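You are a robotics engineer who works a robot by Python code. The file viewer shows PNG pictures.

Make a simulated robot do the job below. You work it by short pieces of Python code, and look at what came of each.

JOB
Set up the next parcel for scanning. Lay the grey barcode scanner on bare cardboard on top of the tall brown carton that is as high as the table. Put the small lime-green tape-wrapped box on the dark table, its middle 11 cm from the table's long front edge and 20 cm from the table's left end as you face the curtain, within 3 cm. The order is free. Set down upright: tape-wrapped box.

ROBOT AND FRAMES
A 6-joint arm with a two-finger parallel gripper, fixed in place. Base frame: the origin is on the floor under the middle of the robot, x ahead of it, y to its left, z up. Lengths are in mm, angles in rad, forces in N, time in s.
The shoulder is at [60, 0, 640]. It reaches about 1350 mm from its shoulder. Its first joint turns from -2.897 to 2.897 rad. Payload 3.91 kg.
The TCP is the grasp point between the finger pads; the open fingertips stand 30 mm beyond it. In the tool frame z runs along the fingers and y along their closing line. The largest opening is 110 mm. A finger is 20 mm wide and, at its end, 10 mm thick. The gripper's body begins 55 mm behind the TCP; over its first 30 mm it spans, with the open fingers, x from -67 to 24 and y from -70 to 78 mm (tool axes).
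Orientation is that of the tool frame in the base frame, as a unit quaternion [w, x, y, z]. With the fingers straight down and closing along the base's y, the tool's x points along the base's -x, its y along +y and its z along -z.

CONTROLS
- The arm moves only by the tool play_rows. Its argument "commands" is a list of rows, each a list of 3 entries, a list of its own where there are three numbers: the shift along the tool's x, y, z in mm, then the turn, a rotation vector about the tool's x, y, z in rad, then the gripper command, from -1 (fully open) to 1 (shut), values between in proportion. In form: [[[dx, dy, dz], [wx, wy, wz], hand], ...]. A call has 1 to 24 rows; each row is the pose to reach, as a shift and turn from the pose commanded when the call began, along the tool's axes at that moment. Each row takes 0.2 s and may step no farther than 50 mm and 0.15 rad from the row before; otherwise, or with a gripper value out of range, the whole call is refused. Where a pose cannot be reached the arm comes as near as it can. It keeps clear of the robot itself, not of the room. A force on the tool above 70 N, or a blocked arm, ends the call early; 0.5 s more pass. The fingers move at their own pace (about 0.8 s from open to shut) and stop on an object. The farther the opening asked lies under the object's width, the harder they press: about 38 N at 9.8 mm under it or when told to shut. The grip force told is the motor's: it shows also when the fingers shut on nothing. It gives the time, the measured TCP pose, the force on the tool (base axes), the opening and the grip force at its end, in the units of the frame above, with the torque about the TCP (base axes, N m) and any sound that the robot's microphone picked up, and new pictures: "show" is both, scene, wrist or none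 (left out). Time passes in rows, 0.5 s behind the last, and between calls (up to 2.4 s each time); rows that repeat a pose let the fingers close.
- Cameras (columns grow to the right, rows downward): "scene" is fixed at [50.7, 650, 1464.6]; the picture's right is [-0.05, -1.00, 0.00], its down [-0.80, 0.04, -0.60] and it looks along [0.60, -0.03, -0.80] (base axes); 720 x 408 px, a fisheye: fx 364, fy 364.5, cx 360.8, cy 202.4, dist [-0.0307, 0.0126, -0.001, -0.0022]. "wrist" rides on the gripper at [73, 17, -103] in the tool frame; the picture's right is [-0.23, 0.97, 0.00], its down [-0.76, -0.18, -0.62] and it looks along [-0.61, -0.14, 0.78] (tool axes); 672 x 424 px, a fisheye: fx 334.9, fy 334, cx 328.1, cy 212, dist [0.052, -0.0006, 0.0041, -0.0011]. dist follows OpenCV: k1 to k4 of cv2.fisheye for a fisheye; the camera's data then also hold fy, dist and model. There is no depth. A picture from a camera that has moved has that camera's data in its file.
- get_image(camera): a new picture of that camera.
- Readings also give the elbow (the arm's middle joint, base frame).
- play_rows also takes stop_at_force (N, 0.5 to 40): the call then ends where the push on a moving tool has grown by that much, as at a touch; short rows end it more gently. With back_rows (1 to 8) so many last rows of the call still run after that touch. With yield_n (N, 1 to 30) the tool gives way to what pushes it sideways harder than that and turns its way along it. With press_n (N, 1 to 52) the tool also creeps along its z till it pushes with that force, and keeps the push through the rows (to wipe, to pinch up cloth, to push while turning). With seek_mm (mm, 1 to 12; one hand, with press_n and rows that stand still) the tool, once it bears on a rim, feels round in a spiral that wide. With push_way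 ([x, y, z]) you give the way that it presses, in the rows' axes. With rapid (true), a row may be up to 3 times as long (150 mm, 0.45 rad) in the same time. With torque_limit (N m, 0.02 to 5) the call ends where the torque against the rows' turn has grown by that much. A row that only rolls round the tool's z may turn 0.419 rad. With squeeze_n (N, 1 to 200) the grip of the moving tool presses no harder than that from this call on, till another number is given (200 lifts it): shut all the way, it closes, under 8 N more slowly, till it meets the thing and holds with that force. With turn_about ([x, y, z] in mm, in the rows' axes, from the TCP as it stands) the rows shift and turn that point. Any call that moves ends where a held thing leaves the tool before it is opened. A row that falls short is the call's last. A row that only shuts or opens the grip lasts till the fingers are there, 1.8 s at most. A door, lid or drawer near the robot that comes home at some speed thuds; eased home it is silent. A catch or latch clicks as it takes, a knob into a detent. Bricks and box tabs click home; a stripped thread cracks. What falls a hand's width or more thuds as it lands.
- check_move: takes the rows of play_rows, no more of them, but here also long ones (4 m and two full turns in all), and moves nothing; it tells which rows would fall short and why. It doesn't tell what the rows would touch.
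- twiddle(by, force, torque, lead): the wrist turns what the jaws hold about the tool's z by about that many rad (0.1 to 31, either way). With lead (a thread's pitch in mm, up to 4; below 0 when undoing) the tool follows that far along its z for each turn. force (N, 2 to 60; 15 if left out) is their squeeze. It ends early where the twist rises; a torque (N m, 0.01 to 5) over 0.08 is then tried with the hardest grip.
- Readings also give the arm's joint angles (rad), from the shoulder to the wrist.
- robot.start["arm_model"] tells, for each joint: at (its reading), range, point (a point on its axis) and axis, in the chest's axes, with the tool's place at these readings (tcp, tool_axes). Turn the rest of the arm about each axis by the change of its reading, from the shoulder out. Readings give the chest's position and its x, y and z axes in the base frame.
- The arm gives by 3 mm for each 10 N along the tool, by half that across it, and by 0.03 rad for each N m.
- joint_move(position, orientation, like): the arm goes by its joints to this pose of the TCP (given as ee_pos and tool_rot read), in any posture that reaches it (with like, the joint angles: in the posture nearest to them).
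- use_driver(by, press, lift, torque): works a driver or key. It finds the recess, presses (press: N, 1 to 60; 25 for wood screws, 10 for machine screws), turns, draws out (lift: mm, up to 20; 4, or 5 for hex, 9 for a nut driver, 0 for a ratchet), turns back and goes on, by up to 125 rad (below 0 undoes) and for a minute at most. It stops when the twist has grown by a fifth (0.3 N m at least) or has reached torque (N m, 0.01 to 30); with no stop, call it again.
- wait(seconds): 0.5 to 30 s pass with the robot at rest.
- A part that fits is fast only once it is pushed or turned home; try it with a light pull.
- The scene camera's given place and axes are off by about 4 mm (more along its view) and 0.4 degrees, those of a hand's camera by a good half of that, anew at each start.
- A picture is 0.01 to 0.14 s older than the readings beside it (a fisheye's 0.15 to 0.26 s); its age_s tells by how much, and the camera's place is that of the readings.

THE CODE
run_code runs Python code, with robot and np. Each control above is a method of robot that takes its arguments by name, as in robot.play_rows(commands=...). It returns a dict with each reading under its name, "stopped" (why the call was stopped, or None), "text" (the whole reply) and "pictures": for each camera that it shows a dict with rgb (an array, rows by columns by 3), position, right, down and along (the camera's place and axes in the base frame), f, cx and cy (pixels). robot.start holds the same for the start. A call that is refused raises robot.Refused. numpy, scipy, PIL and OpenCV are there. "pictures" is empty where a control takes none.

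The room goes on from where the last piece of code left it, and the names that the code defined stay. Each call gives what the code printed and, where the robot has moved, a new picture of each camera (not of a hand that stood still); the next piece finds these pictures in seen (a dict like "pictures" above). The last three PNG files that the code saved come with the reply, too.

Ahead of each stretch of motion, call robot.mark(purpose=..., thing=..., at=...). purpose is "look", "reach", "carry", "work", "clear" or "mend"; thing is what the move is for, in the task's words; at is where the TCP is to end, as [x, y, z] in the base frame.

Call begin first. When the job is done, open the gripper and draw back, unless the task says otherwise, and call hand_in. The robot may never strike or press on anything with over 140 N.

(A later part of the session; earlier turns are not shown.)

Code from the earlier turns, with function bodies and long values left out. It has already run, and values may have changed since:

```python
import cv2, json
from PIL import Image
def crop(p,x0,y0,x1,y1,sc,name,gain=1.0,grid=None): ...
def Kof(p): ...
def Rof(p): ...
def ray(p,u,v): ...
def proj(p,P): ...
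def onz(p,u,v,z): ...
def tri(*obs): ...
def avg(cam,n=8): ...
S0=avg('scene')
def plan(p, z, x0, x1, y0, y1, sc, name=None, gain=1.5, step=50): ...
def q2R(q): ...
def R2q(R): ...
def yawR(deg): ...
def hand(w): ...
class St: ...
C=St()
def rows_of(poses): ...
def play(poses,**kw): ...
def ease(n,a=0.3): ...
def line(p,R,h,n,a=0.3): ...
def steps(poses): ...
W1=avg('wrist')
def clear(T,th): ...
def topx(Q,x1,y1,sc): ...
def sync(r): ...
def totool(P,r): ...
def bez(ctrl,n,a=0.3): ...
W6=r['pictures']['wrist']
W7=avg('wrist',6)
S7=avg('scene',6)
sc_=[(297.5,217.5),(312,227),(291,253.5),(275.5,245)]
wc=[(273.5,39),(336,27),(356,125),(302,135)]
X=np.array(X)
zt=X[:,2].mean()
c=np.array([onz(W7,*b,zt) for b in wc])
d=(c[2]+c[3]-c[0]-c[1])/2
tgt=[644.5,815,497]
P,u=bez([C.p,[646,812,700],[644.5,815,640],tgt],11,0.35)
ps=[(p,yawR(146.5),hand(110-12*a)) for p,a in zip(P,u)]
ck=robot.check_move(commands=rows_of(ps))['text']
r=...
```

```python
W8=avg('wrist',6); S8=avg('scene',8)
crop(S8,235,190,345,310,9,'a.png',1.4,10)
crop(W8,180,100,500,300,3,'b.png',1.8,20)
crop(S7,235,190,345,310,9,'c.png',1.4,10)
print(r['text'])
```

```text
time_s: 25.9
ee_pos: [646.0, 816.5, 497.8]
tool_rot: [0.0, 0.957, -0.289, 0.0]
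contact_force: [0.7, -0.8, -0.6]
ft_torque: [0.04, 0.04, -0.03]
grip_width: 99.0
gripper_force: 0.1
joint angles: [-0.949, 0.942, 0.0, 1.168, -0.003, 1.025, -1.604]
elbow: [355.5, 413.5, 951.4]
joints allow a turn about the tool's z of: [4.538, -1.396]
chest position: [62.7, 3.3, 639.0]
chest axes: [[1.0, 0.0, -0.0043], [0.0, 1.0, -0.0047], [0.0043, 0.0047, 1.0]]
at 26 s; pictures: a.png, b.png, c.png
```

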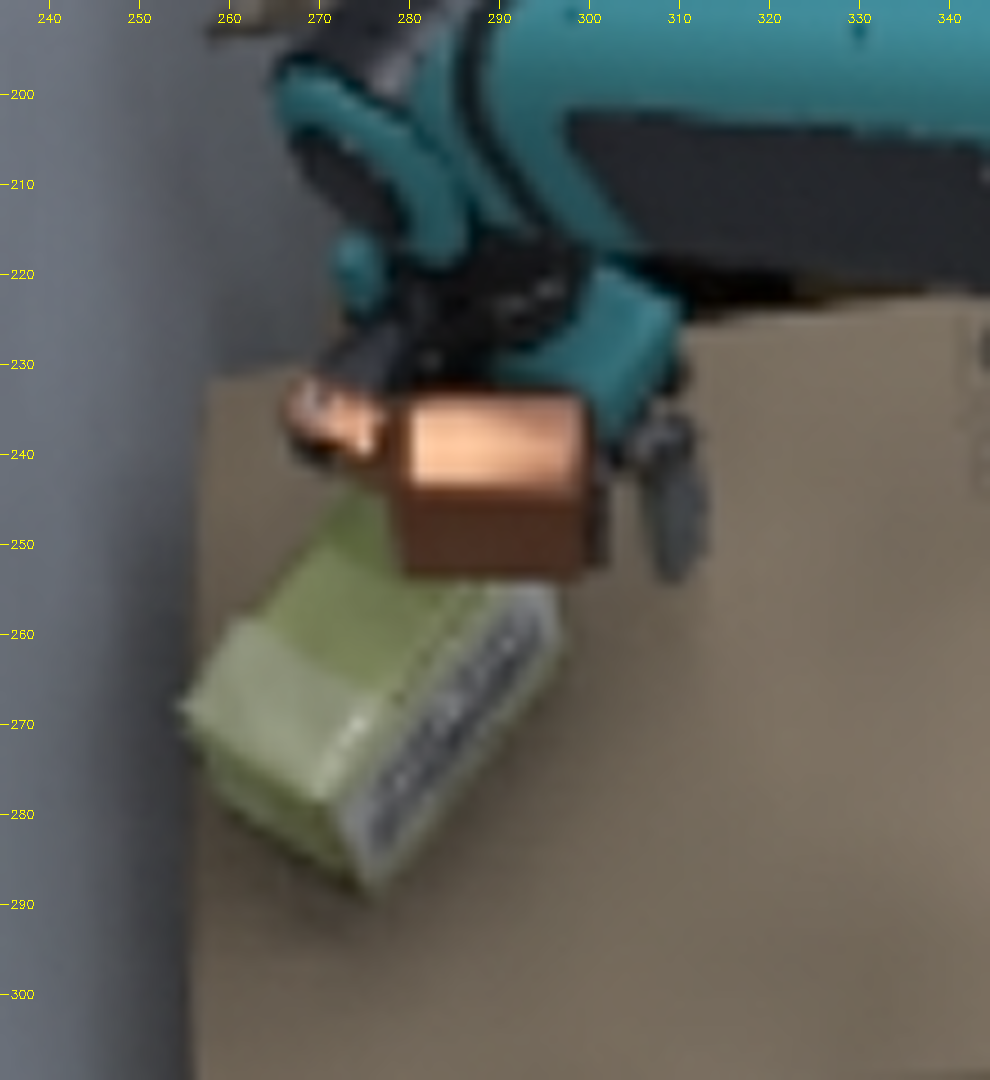

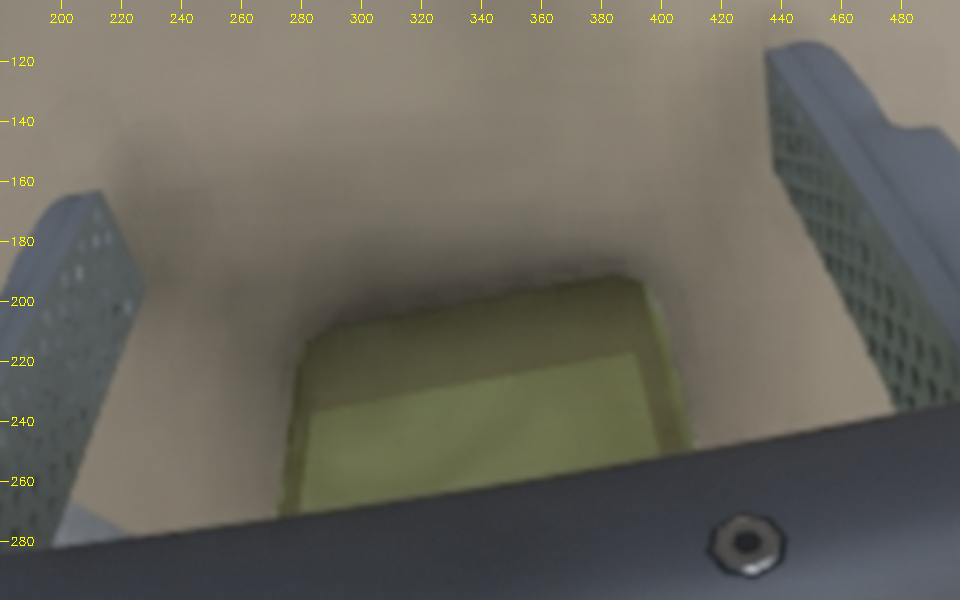

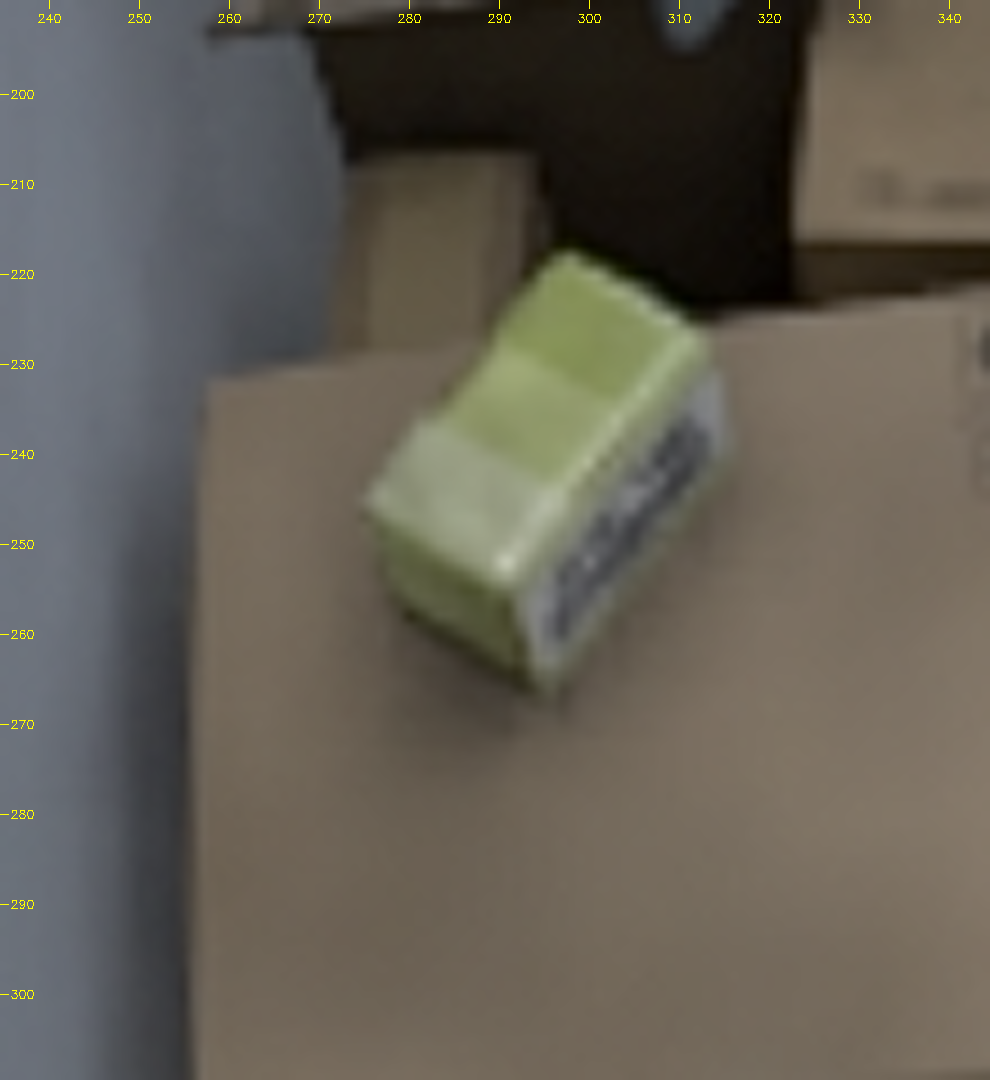

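```python
for a,b in [((275.5,245),(254.8,268)),((291,253.5),(270,277))]:
    A=onz(S0,*a,527);B=onz(S8,*b,527);print(A.round(),B.round(),(B-A).round())
A=onz(S0,295,266,440);B=onz(S8,275.5,289,440);print((B-A).round())
A=onz(S0,316,240,440);B=onz(S8,297.5,262,440);print((B-A).round())
print('carton corner',tri((W7,212,105),(W8,112,211)),tri((S0,257.5,232),(W8,112,211)))
for z in (432,440,448):
    a=onz(W8,281,211,z);b=onz(W8,394,190,z);print(z,a.round(),b.round(),np.linalg.norm(a-b).round(),totool(a,r),totool(b,r))
```

```text
[613. 881. 527.] [535. 939. 527.] [-78.  58.   0.]
[582. 831. 527.] [505. 890. 527.] [-77.  59.   0.]
[-80.  59.   0.]
[-81.  59.   0.]
carton corner (array([719.4, 955.4, 442.3]), [array([-0.2, -0.2]), array([0.3, 0.3])]) (array([723.1, 973.1, 429.6]), [array([0.3, 0.5]), array([-2.7,  0.6])])
432 [628. 880. 432.] [588. 819. 432.] 73.0 [-50.2 -43.3  65.8] [-50.1  30.1  65.8]
440 [631. 875. 440.] [593. 816. 440.] 70.0 [-44.4 -40.4  57.8] [-44.3  29.5  57.8]
448 [635. 869. 448.] [598. 814. 448.] 66.0 [-38.5 -37.6  49.8] [-38.5  28.9  49.8]
at 26 s; pictures: none, as the robot has not moved
```

```python
for z in (560,600,640): print('orange',z,onz(S8,266,236,z).round(),totool(onz(S8,266,236,z),r))
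for z in (680,720): print('wrist',z,onz(S8,265,198,z).round())
print('flap',tri((S0,258,193.5),(W7,122,61)))
crop(W7,380,150,672,424,4,'a.png',1.6,20)
crop(W6,0,150,672,424,2,'b.png',1.6,20)
for uv in [(445,238),(625,305),(660,350)]: print(onz(W7,*uv,0).round())
for uv in [(610,285),(670,280)]: print(onz(W6,*uv,0).round())
```

```text
orange 560 [625. 905. 560.] [-66.3 -62.2 -62.2]
orange 600 [600. 894. 600.] [ -81.2  -38.8 -102.2]
orange 640 [574. 882. 640.] [ -96.1  -15.3 -142.2]
wrist 680 [675. 887. 680.]
wrist 720 [643. 875. 720.]
flap (array([858.5, 974.3, 471.5]), [array([1.1, 0.9]), array([-3.3,  2. ])])
[-183. 1021.    0.]
[-1697.   467.     0.]
[-3489.   196.     0.]
[-1097.  1118.     0.]
[-1817.  1125.     0.]
at 26 s; pictures: a.png, b.png
```

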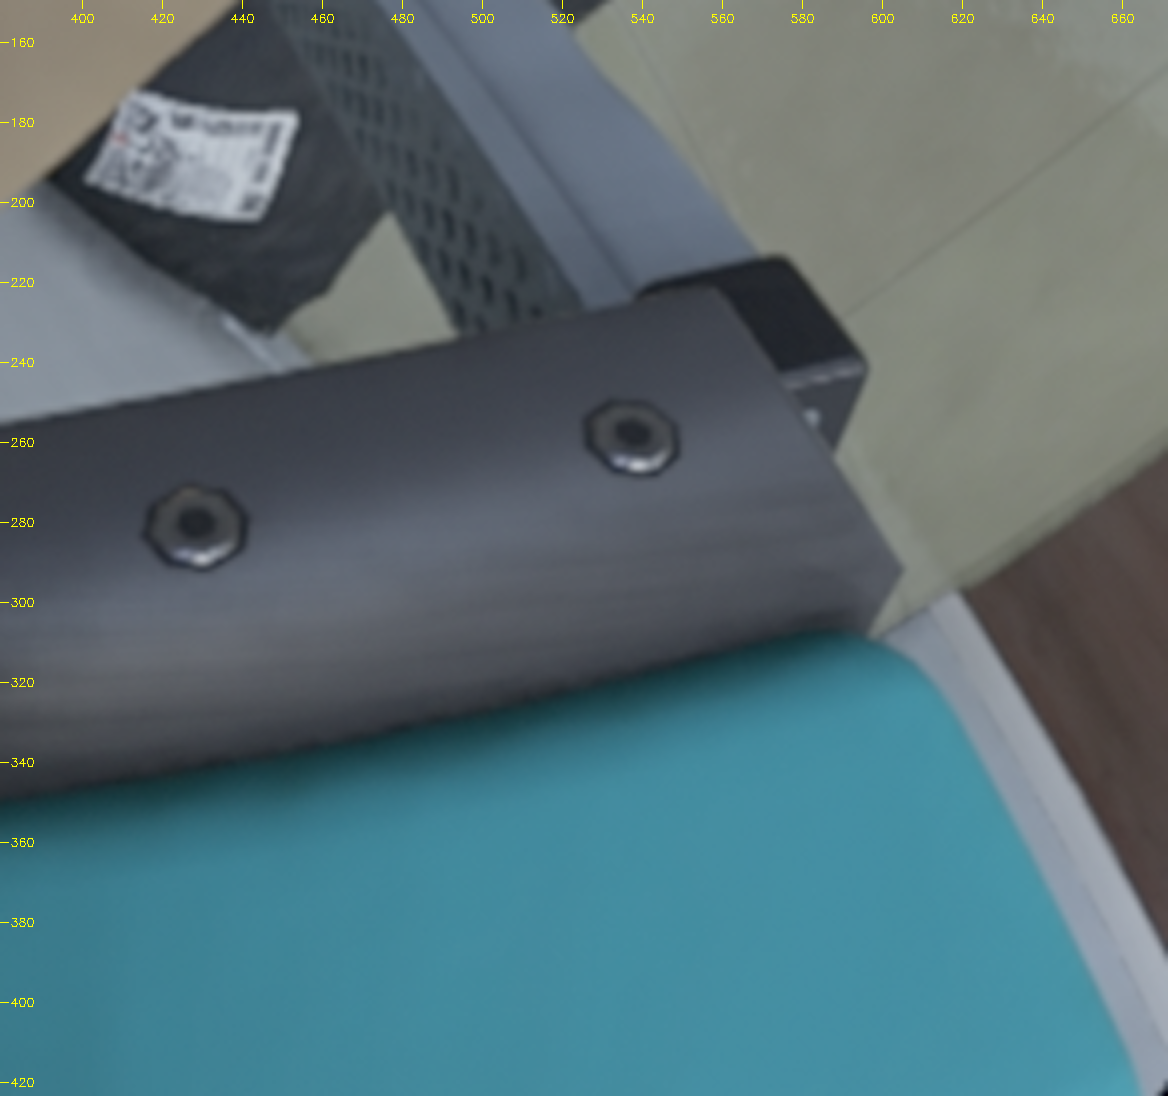

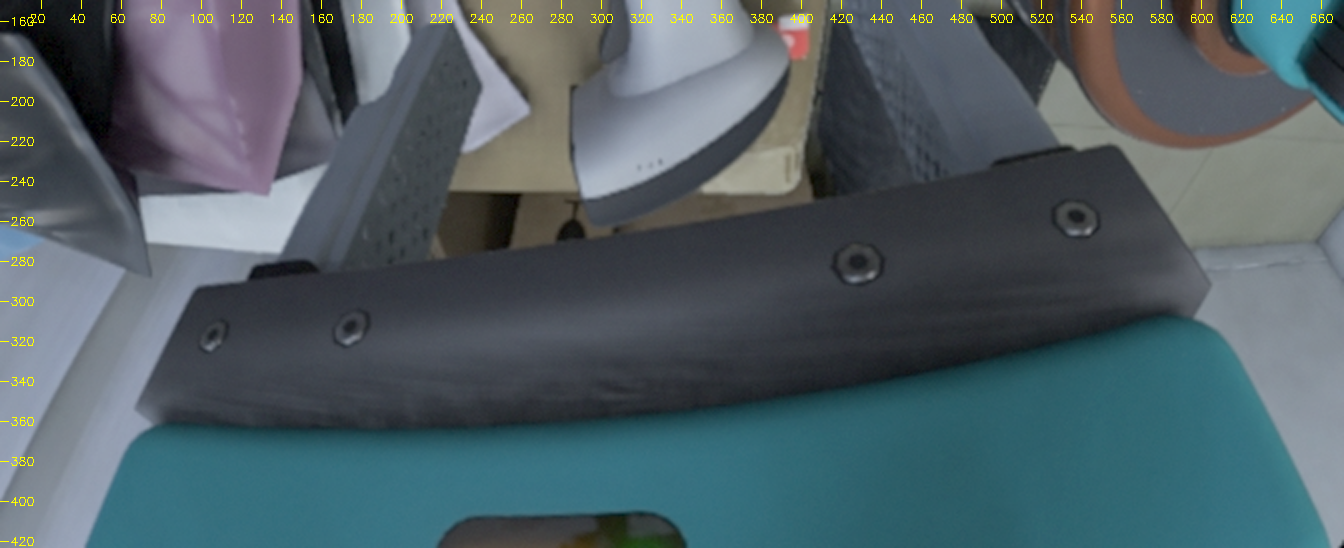

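```python
sync(r); p0=C.p.copy()
tgt=p0+C.R.apply([-96,-4,0]); tgt[2]=497.5
ps=[]
for a in ease(7,0.35):
    p=p0+C.R.apply([-96*a,-4*min(1,a*3),0]); p[2]=497.5
    ps.append((p,C.R,hand(104)))
print(steps(ps),tgt); ck=robot.check_move(commands=rows_of(ps))['text']; print(ck)
if 'every row' in ck:
    robot.mark(purpose='mend',thing='lime-green tape-wrapped box',at=[float(a) for a in tgt])
    r=play(ps)
```

```text
(np.float64(18.098781937892113), 0.0) [568.26011988 872.96690215 497.5       ]
every row is in reach
time_s: 27.7
ee_pos: [568.3, 874.4, 497.8]
tool_rot: [0.001, 0.957, -0.289, 0.0]
contact_force: [-0.3, -1.1, -0.5]
ft_torque: [0.0, -0.01, 0.0]
grip_width: 103.7
gripper_force: 0.0
joint angles: [-1.045, 0.955, 0.0, 1.141, -0.003, 1.038, -1.508]
elbow: [315.9, 441.5, 946.3]
joints allow a turn about the tool's z of: [4.538, -1.396]
chest position: [62.4, 3.5, 639.0]
chest axes: [[1.0, -0.0001, -0.0038], [0.0001, 1.0, -0.0051], [0.0038, 0.0051, 1.0]]
at 28 s; pictures: scene, wrist
```

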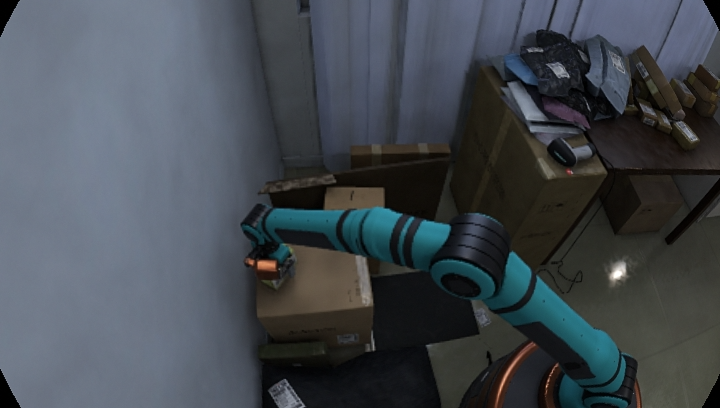

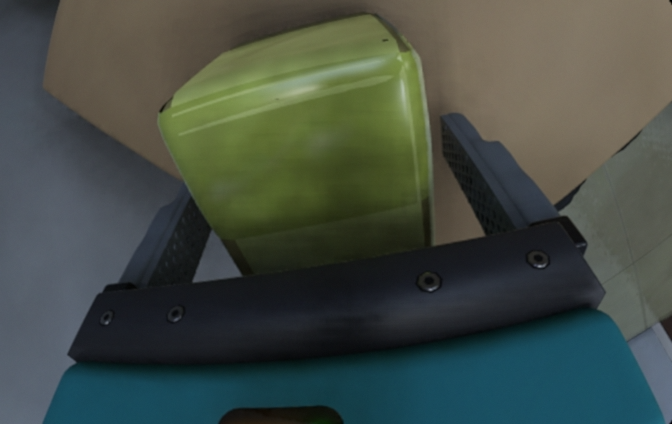

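```python
W9=avg('wrist',4)
for z in (520,527):
    print(z,[totool(onz(W9,*uv,z),r) for uv in [(158,118),(420,55),(243,272),(432,240)]])
print([totool(onz(W9,*uv,442),r) for uv in [(222,53),(375,13)]])
print(tri((W8,281,211),(W9,222,53)),tri((W8,394,190),(W9,375,13)))
sync(r); p0=C.p.copy()
ps=[(p0,C.R,hand(85)),(p0,C.R,hand(72)),(p0,C.R,1.0),(p0,C.R,1.0),(p0,C.R,1.0)]
robot.mark(purpose='reach',thing='lime-green tape-wrapped box',at=[float(a) for a in p0])
r=play(ps,squeeze_n=25)
```

```text
520 [array([ 53.3, -34.7, -22.2]), array([ 52.5,  35.4, -22.1]), array([ -9.9, -34.2, -22.3]), array([ -9.1,  34.7, -22.1])]
527 [array([ 55. , -30.1, -29.2]), array([ 54.3,  33.9, -29.1]), array([ -2.7, -29.7, -29.3]), array([ -2. ,  33.3, -29.1])]
[array([ 55.1, -38.2,  55.8]), array([55.6, 34.6, 55.9])]
(array([634.1, 873. , 444.9]), [array([-2.6,  1. ]), array([ 3.5, -1.2])]) (array([595.8, 814.8, 444.7]), [array([ 0., -0.]), array([-0.1,  0. ])])
time_s: 29.5
ee_pos: [568.3, 874.4, 498.2]
tool_rot: [0.001, 0.958, -0.288, 0.0]
contact_force: [-0.3, 0.1, -0.3]
mean force: [0.05, -0.1, 0.24]
ft_torque: [-0.05, 0.07, 0.03]
grip_width: 69.8
gripper_force: 23.5
joint angles: [-1.045, 0.955, 0.0, 1.141, -0.003, 1.038, -1.51]
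elbow: [316.3, 440.9, 948.0]
joints allow a turn about the tool's z of: [4.538, -1.396]
chest position: [62.4, 3.5, 639.0]
chest axes: [[1.0, -0.0001, -0.0038], [0.0001, 1.0, -0.005], [0.0038, 0.005, 1.0]]
at 30 s; pictures: scene, wrist
```

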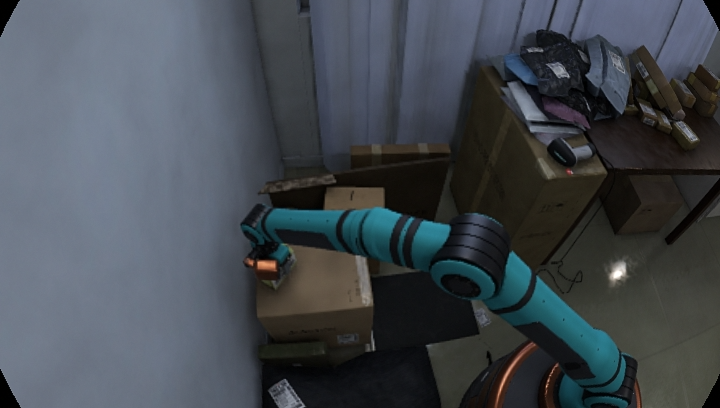

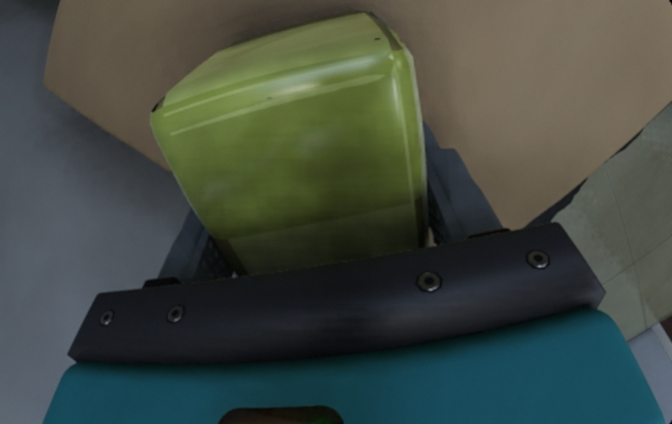

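```python
W10=seen['wrist']
print('grey mailer tip',tri((S0,622,114),(W1,192,262)), tri((S0,622,114),(W6,74,287)))
sync(r); p0=C.p.copy()
tgt=[665,470,925]
P,u=bez([p0,[p0[0]+2,p0[1]-4,680],[610,760,880],tgt],18,0.25)
ps=[(p,yawR(146.5+(128-146.5)*max(0,(a-0.2)/0.8)),1.0) for p,a in zip(P,u)]
print(steps(ps)); print(P[:6].round()); ck=robot.check_move(commands=rows_of(ps))['text']; print(ck)
if 'every row' in ck:
    robot.mark(purpose='carry',thing='lime-green tape-wrapped box',at=[797,-399,805])
    r=play(ps)
```

```text
grey mailer tip (array([ 926.8, -393.9,  800.6]), [array([-0., -0.]), array([-0. , -0.2])]) (array([ 733.8, -152. ,  969.3]), [array([ 0.3, -6. ]), array([ 251.6, -147.2])])
(np.float64(43.7909402993901), 0.027114480512150187)
[[568. 874. 508.]
 [569. 873. 530.]
 [571. 868. 564.]
 [573. 860. 604.]
 [578. 847. 646.]
 [583. 829. 685.]]
every row is in reach
time_s: 34.3
ee_pos: [665.0, 466.7, 924.8]
tool_rot: [0.0, 0.899, -0.438, 0.0]
contact_force: [0.2, -0.4, -0.9]
ft_torque: [-0.02, 0.01, -0.02]
grip_width: 69.8
gripper_force: 23.5
joint angles: [-0.658, 0.29, 0.0, 1.48, 0.0, 1.368, -1.578]
elbow: [228.5, 131.4, 1195.9]
joints allow a turn about the tool's z of: [4.538, -1.396]
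chest position: [62.1, 2.5, 638.6]
chest axes: [[1.0, -0.0001, -0.0037], [0.0001, 1.0, -0.0022], [0.0037, 0.0022, 1.0]]
at 34 s; pictures: scene, wrist
```

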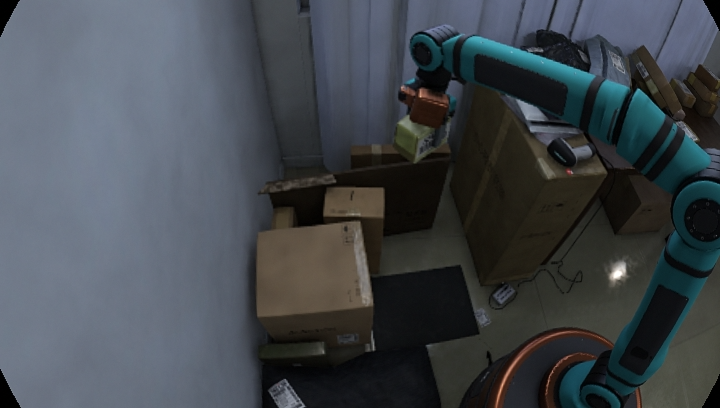

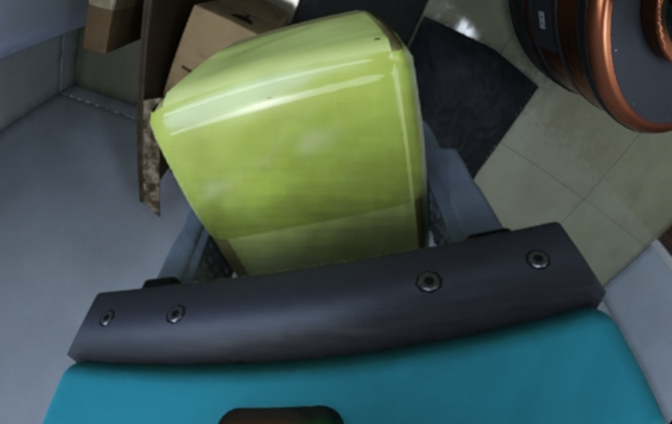

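```python
sync(r); p0=C.p.copy()
tgt=[797,-403,828]
P,u=bez([p0,[690,100,960],[700,-250,985],[797,-403,985],tgt],24,0.2)
ps=[(p,yawR(128+(90-128)*min(1,a/0.9)),1.0) for p,a in zip(P,u)]
print(steps(ps)); print(P.round()); ck=robot.check_move(commands=rows_of(ps))['text']; print(ck)
if 'every row' in ck and steps(ps)[0]<50 and P[(P[:,1]>-230)&(P[:,1]<150),2].min()>925:
    robot.mark(purpose='carry',thing='lime-green tape-wrapped box',at=[797,-403,805])
    r=play(ps)
```

```text
(np.float64(46.286684229188104), 0.0356383087138549)
[[ 666.  457.  926.]
 [ 667.  435.  928.]
 [ 669.  400.  931.]
 [ 672.  358.  935.]
 [ 675.  313.  939.]
 [ 678.  267.  943.]
 [ 681.  221.  947.]
 [ 685.  175.  950.]
 [ 689.  129.  954.]
 [ 693.   83.  957.]
 [ 697.   37.  960.]
 [ 702.   -9.  962.]
 [ 708.  -55.  964.]
 [ 715. -101.  965.]
 [ 722. -146.  966.]
 [ 731. -192.  964.]
 [ 740. -237.  961.]
 [ 752. -281.  954.]
 [ 764. -324.  942.]
 [ 778. -363.  922.]
 [ 790. -389.  891.]
 [ 795. -400.  860.]
 [ 797. -403.  837.]
 [ 797. -403.  828.]]
every row is in reach
time_s: 40.1
ee_pos: [796.3, -403.1, 824.4]
tool_rot: [0.001, -0.706, 0.708, 0.001]
contact_force: [-0.5, -0.4, -1.2]
ft_torque: [0.01, -0.01, -0.02]
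grip_width: 69.8
gripper_force: 23.2
joint angles: [0.501, 0.447, 0.0, 1.429, 0.005, 1.26, -2.072]
elbow: [321.9, -142.9, 1154.4]
joints allow a turn about the tool's z of: [5.061, -0.873]
chest position: [63.0, -0.8, 639.5]
chest axes: [[1.0, 0.0, -0.0047], [0.0, 1.0, 0.002], [0.0047, -0.002, 1.0]]
at 40 s; pictures: scene, wrist
```

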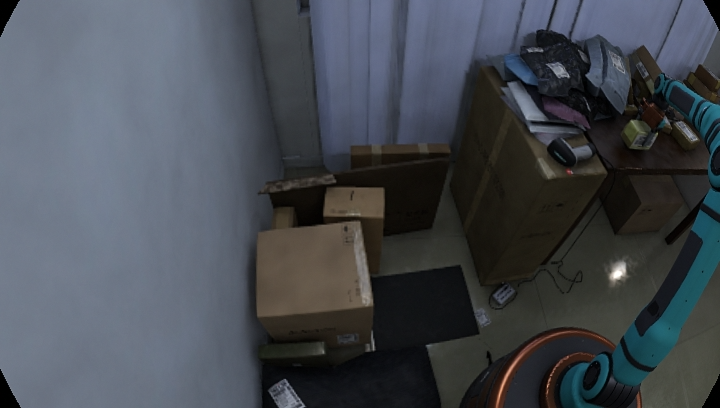

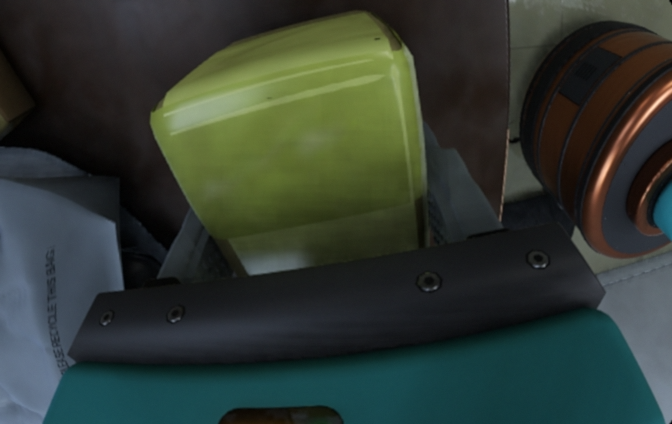

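```python
W11=seen['wrist']
e=[onz(W11,*uv,750).round() for uv in [(509,10),(509,100),(503,200)]]; print(e)
ex=np.mean([a[0] for a in e]); xt=float(np.clip((ex+686)/2+110,793,803)); print(xt)
sync(r); p0=C.p.copy()
ps=[(np.array([p0[0]+(xt-p0[0])*min(1,(i+1)/2),p0[1],z]),C.R,1.0) for i,z in enumerate([820,815.5,811.5,808.5,806,804,802,800,798,796,794,792])]
robot.mark(purpose='carry',thing='lime-green tape-wrapped box',at=[xt,-403,805])
r=play(ps,stop_at_force=3)
```

```text
[array([ 690., -448.,  750.]), array([ 691., -396.,  750.]), array([ 690., -320.,  750.])]
798.1666666666667
time_s: 41.9
ee_pos: [797.3, -401.6, 806.5]
tool_rot: [0.002, -0.707, 0.708, 0.0]
contact_force: [0.0, 1.2, -1.1]
ft_torque: [-0.07, 0.04, 0.01]
grip_width: 69.8
gripper_force: 23.1
joint angles: [0.501, 0.456, 0.0, 1.449, 0.003, 1.23, -2.07]
elbow: [324.0, -144.1, 1152.0]
joints allow a turn about the tool's z of: [5.061, -0.873]
chest position: [63.0, -0.8, 639.5]
chest axes: [[1.0, 0.0, -0.0046], [0.0, 1.0, 0.002], [0.0046, -0.002, 1.0]]
stopped in row 7: the force on the tool changed by as much as was asked; the commanded pose now lies on the row's line, as far along as the tool got
at 42 s; pictures: scene, wrist
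```

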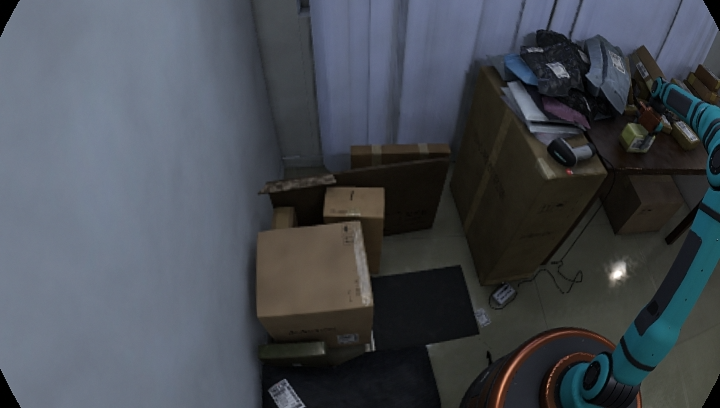

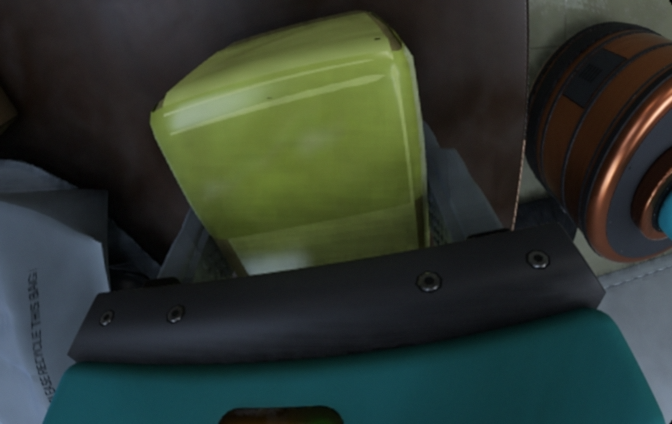

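```python
sync(r); p0=C.p.copy()
tgt=[755,-440,1000]
P,u=bez([p0,p0+[0,0,110],p0+[0,0,150],tgt],8,0.35)
ps=[(p0,C.R,hand(80)),(p0,C.R,hand(96)),(p0,C.R,hand(104))]+[(p,C.R,-1.0) for p in P]
print(steps(ps)); print(P.round())
robot.mark(purpose='clear',thing='lime-green tape-wrapped box',at=tgt)
r=play(ps)
W12=avg('wrist',6); S12=avg('scene',8)
plan(W12,750,620,950,-560,130,1.7,'a.png',1.5)
crop(S12,500,70,720,210,5,'b.png',1.5,20)
crop(W12,150,0,550,300,3,'c.png',1.5,20)
```

```text
(np.float64(34.894124930050694), 0.0)
[[ 797. -402.  817.]
 [ 797. -402.  843.]
 [ 797. -402.  877.]
 [ 794. -404.  912.]
 [ 788. -410.  946.]
 [ 775. -422.  975.]
 [ 761. -434.  993.]
 [ 755. -440. 1000.]]
time_s: 45.2
ee_pos: [754.8, -441.2, 999.4]
tool_rot: [0.002, -0.706, 0.708, 0.003]
contact_force: [1.1, -1.1, -0.5]
ft_torque: [-0.01, 0.03, -0.02]
grip_width: 109.6
gripper_force: 0.2
joint angles: [0.567, 0.394, 0.0, 1.189, 0.007, 1.559, -2.136]
elbow: [289.3, -146.2, 1168.0]
joints allow a turn about the tool's z of: [5.061, -0.873]
chest position: [62.6, -0.9, 639.5]
chest axes: [[1.0, 0.0001, -0.0041], [-0.0001, 1.0, 0.0022], [0.0041, -0.0022, 1.0]]
at 45 s; pictures: scene, wrist, a.png, b.png, c.png
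```

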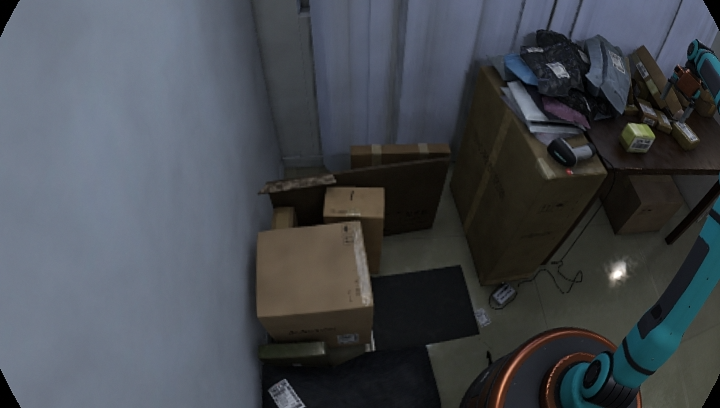

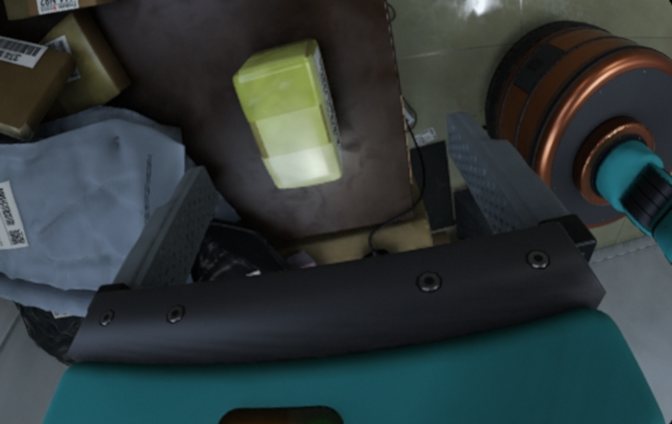

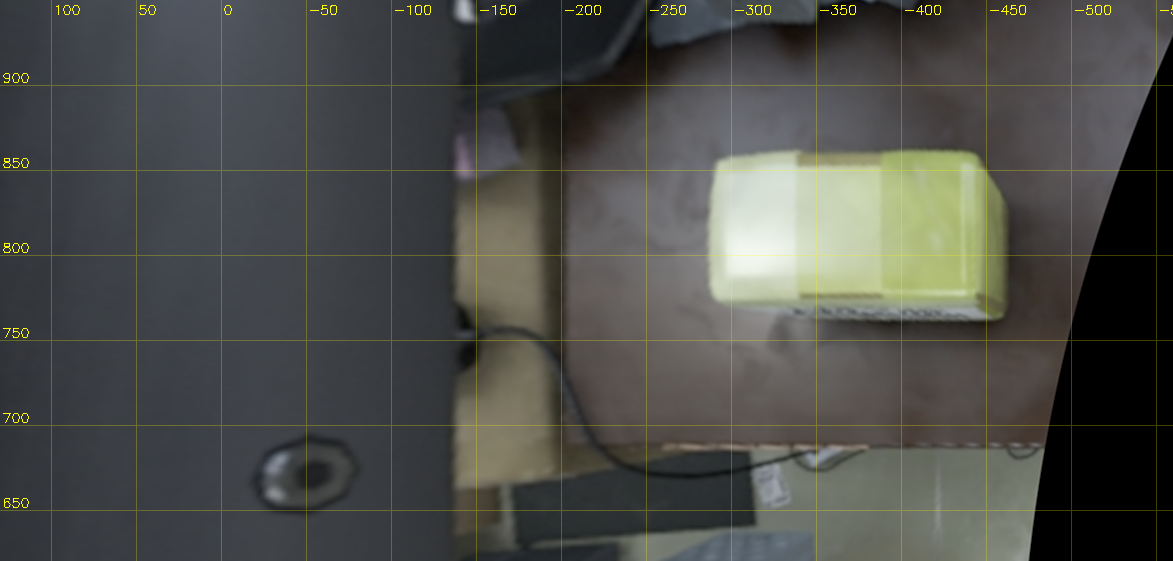

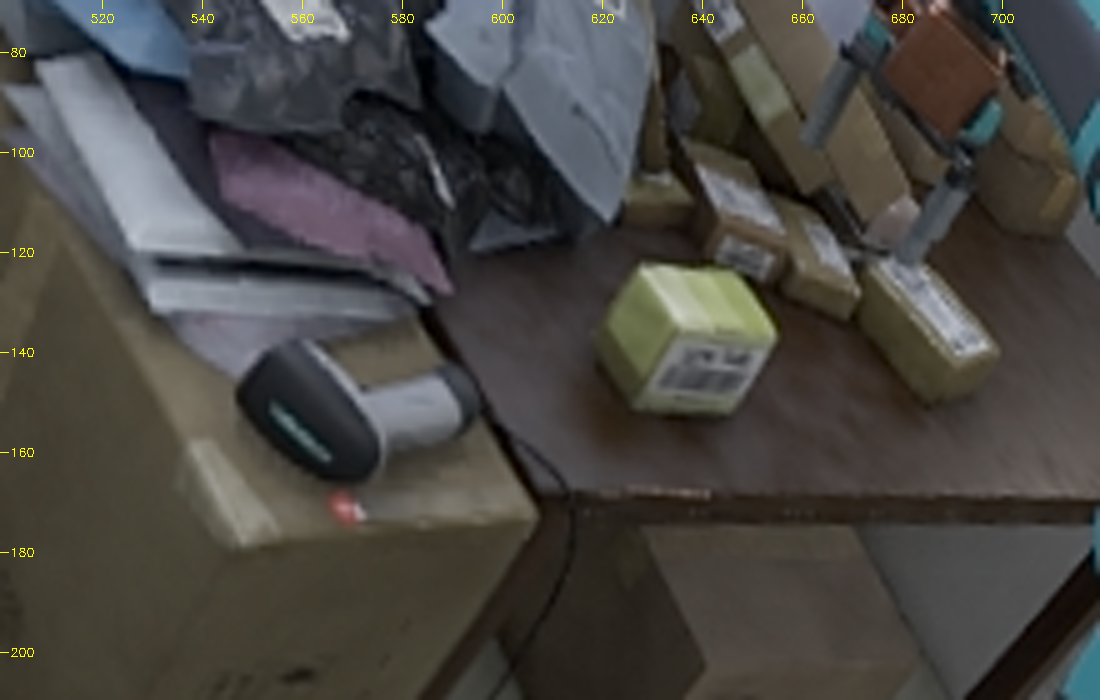

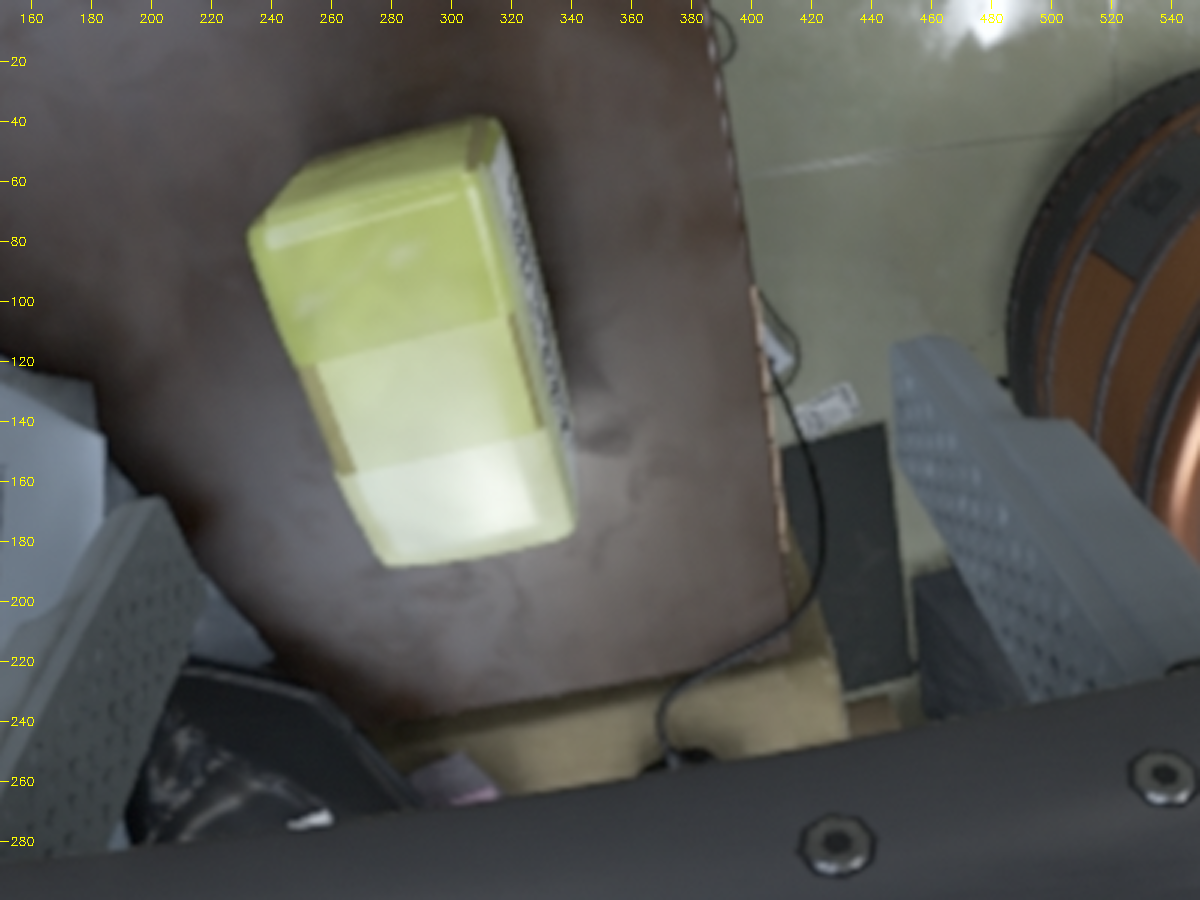

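```python
c=np.array([onz(W12,*uv,832) for uv in [(231,77),(314,57),(341,178),(277,190)]]); m=c.mean(0)
fe=np.mean([onz(W12,*uv,750)[0] for uv in [(391,40),(398,85),(409,170)]]); le=np.mean([onz(W12,*uv,750)[1] for uv in [(300,238),(350,229),(408,217)]])
print(c.round(),m.round(),fe,le,'from front',m[0]-fe,'from left',le-m[1])
a=S0['rgb'];b=S12['rgb']; b=b*a.mean()/b.mean()
d=np.clip(np.abs(a-b).max(2)*5,0,255).astype(np.uint8)
Image.fromarray(cv2.resize(d,None,fx=2,fy=2)).save('a.png')
```

```text
[[ 832. -461.  832.]
 [ 762. -459.  832.]
 [ 766. -341.  832.]
 [ 830. -342.  832.]] [ 797. -401.  832.] 688.4916240269416 -202.1880854846063 from front 108.88621412924442 from left 198.34787727250603
at 45 s; pictures: a.png
```

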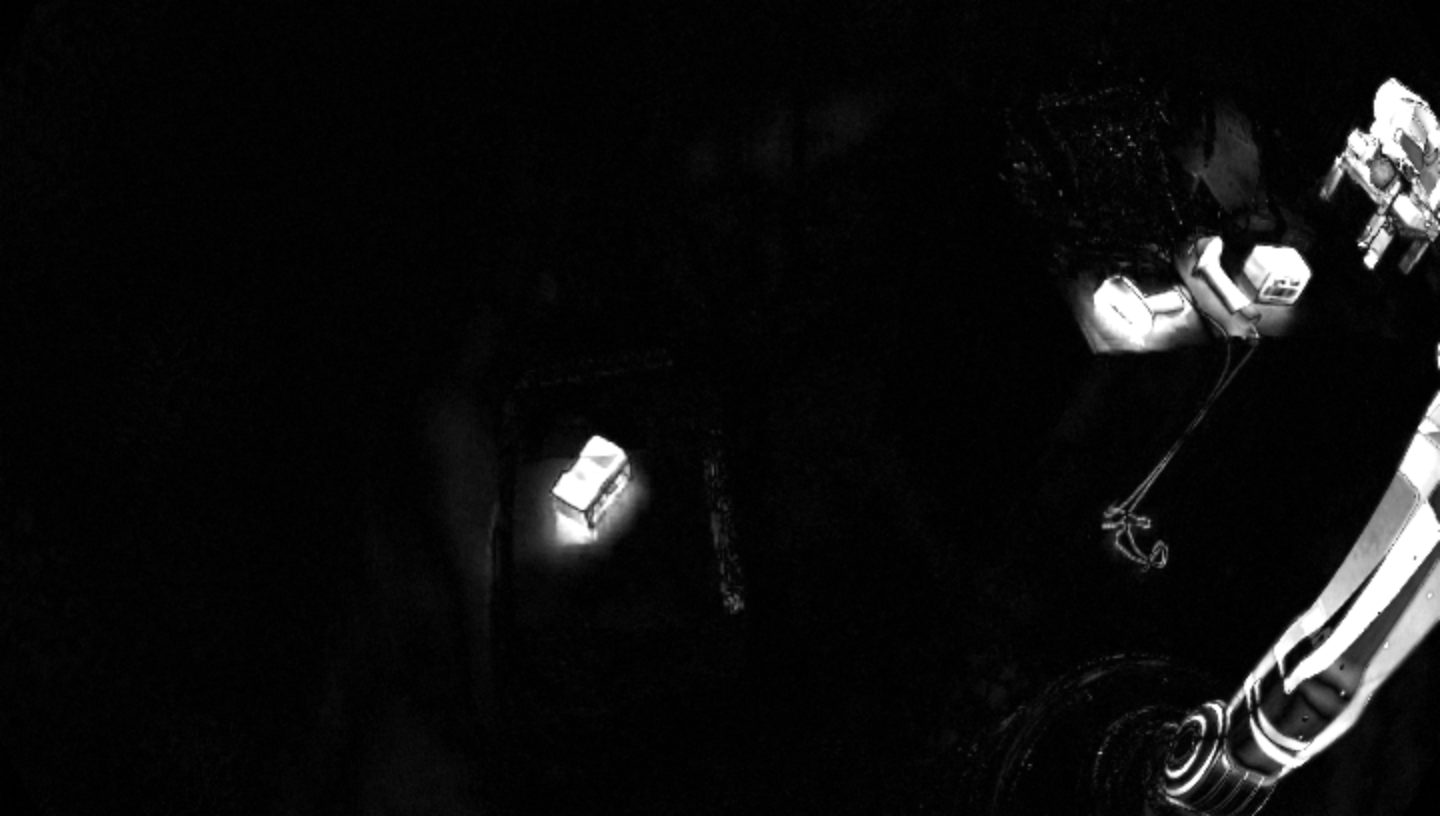

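Request:
hand_in()

```text
Handed in.
```

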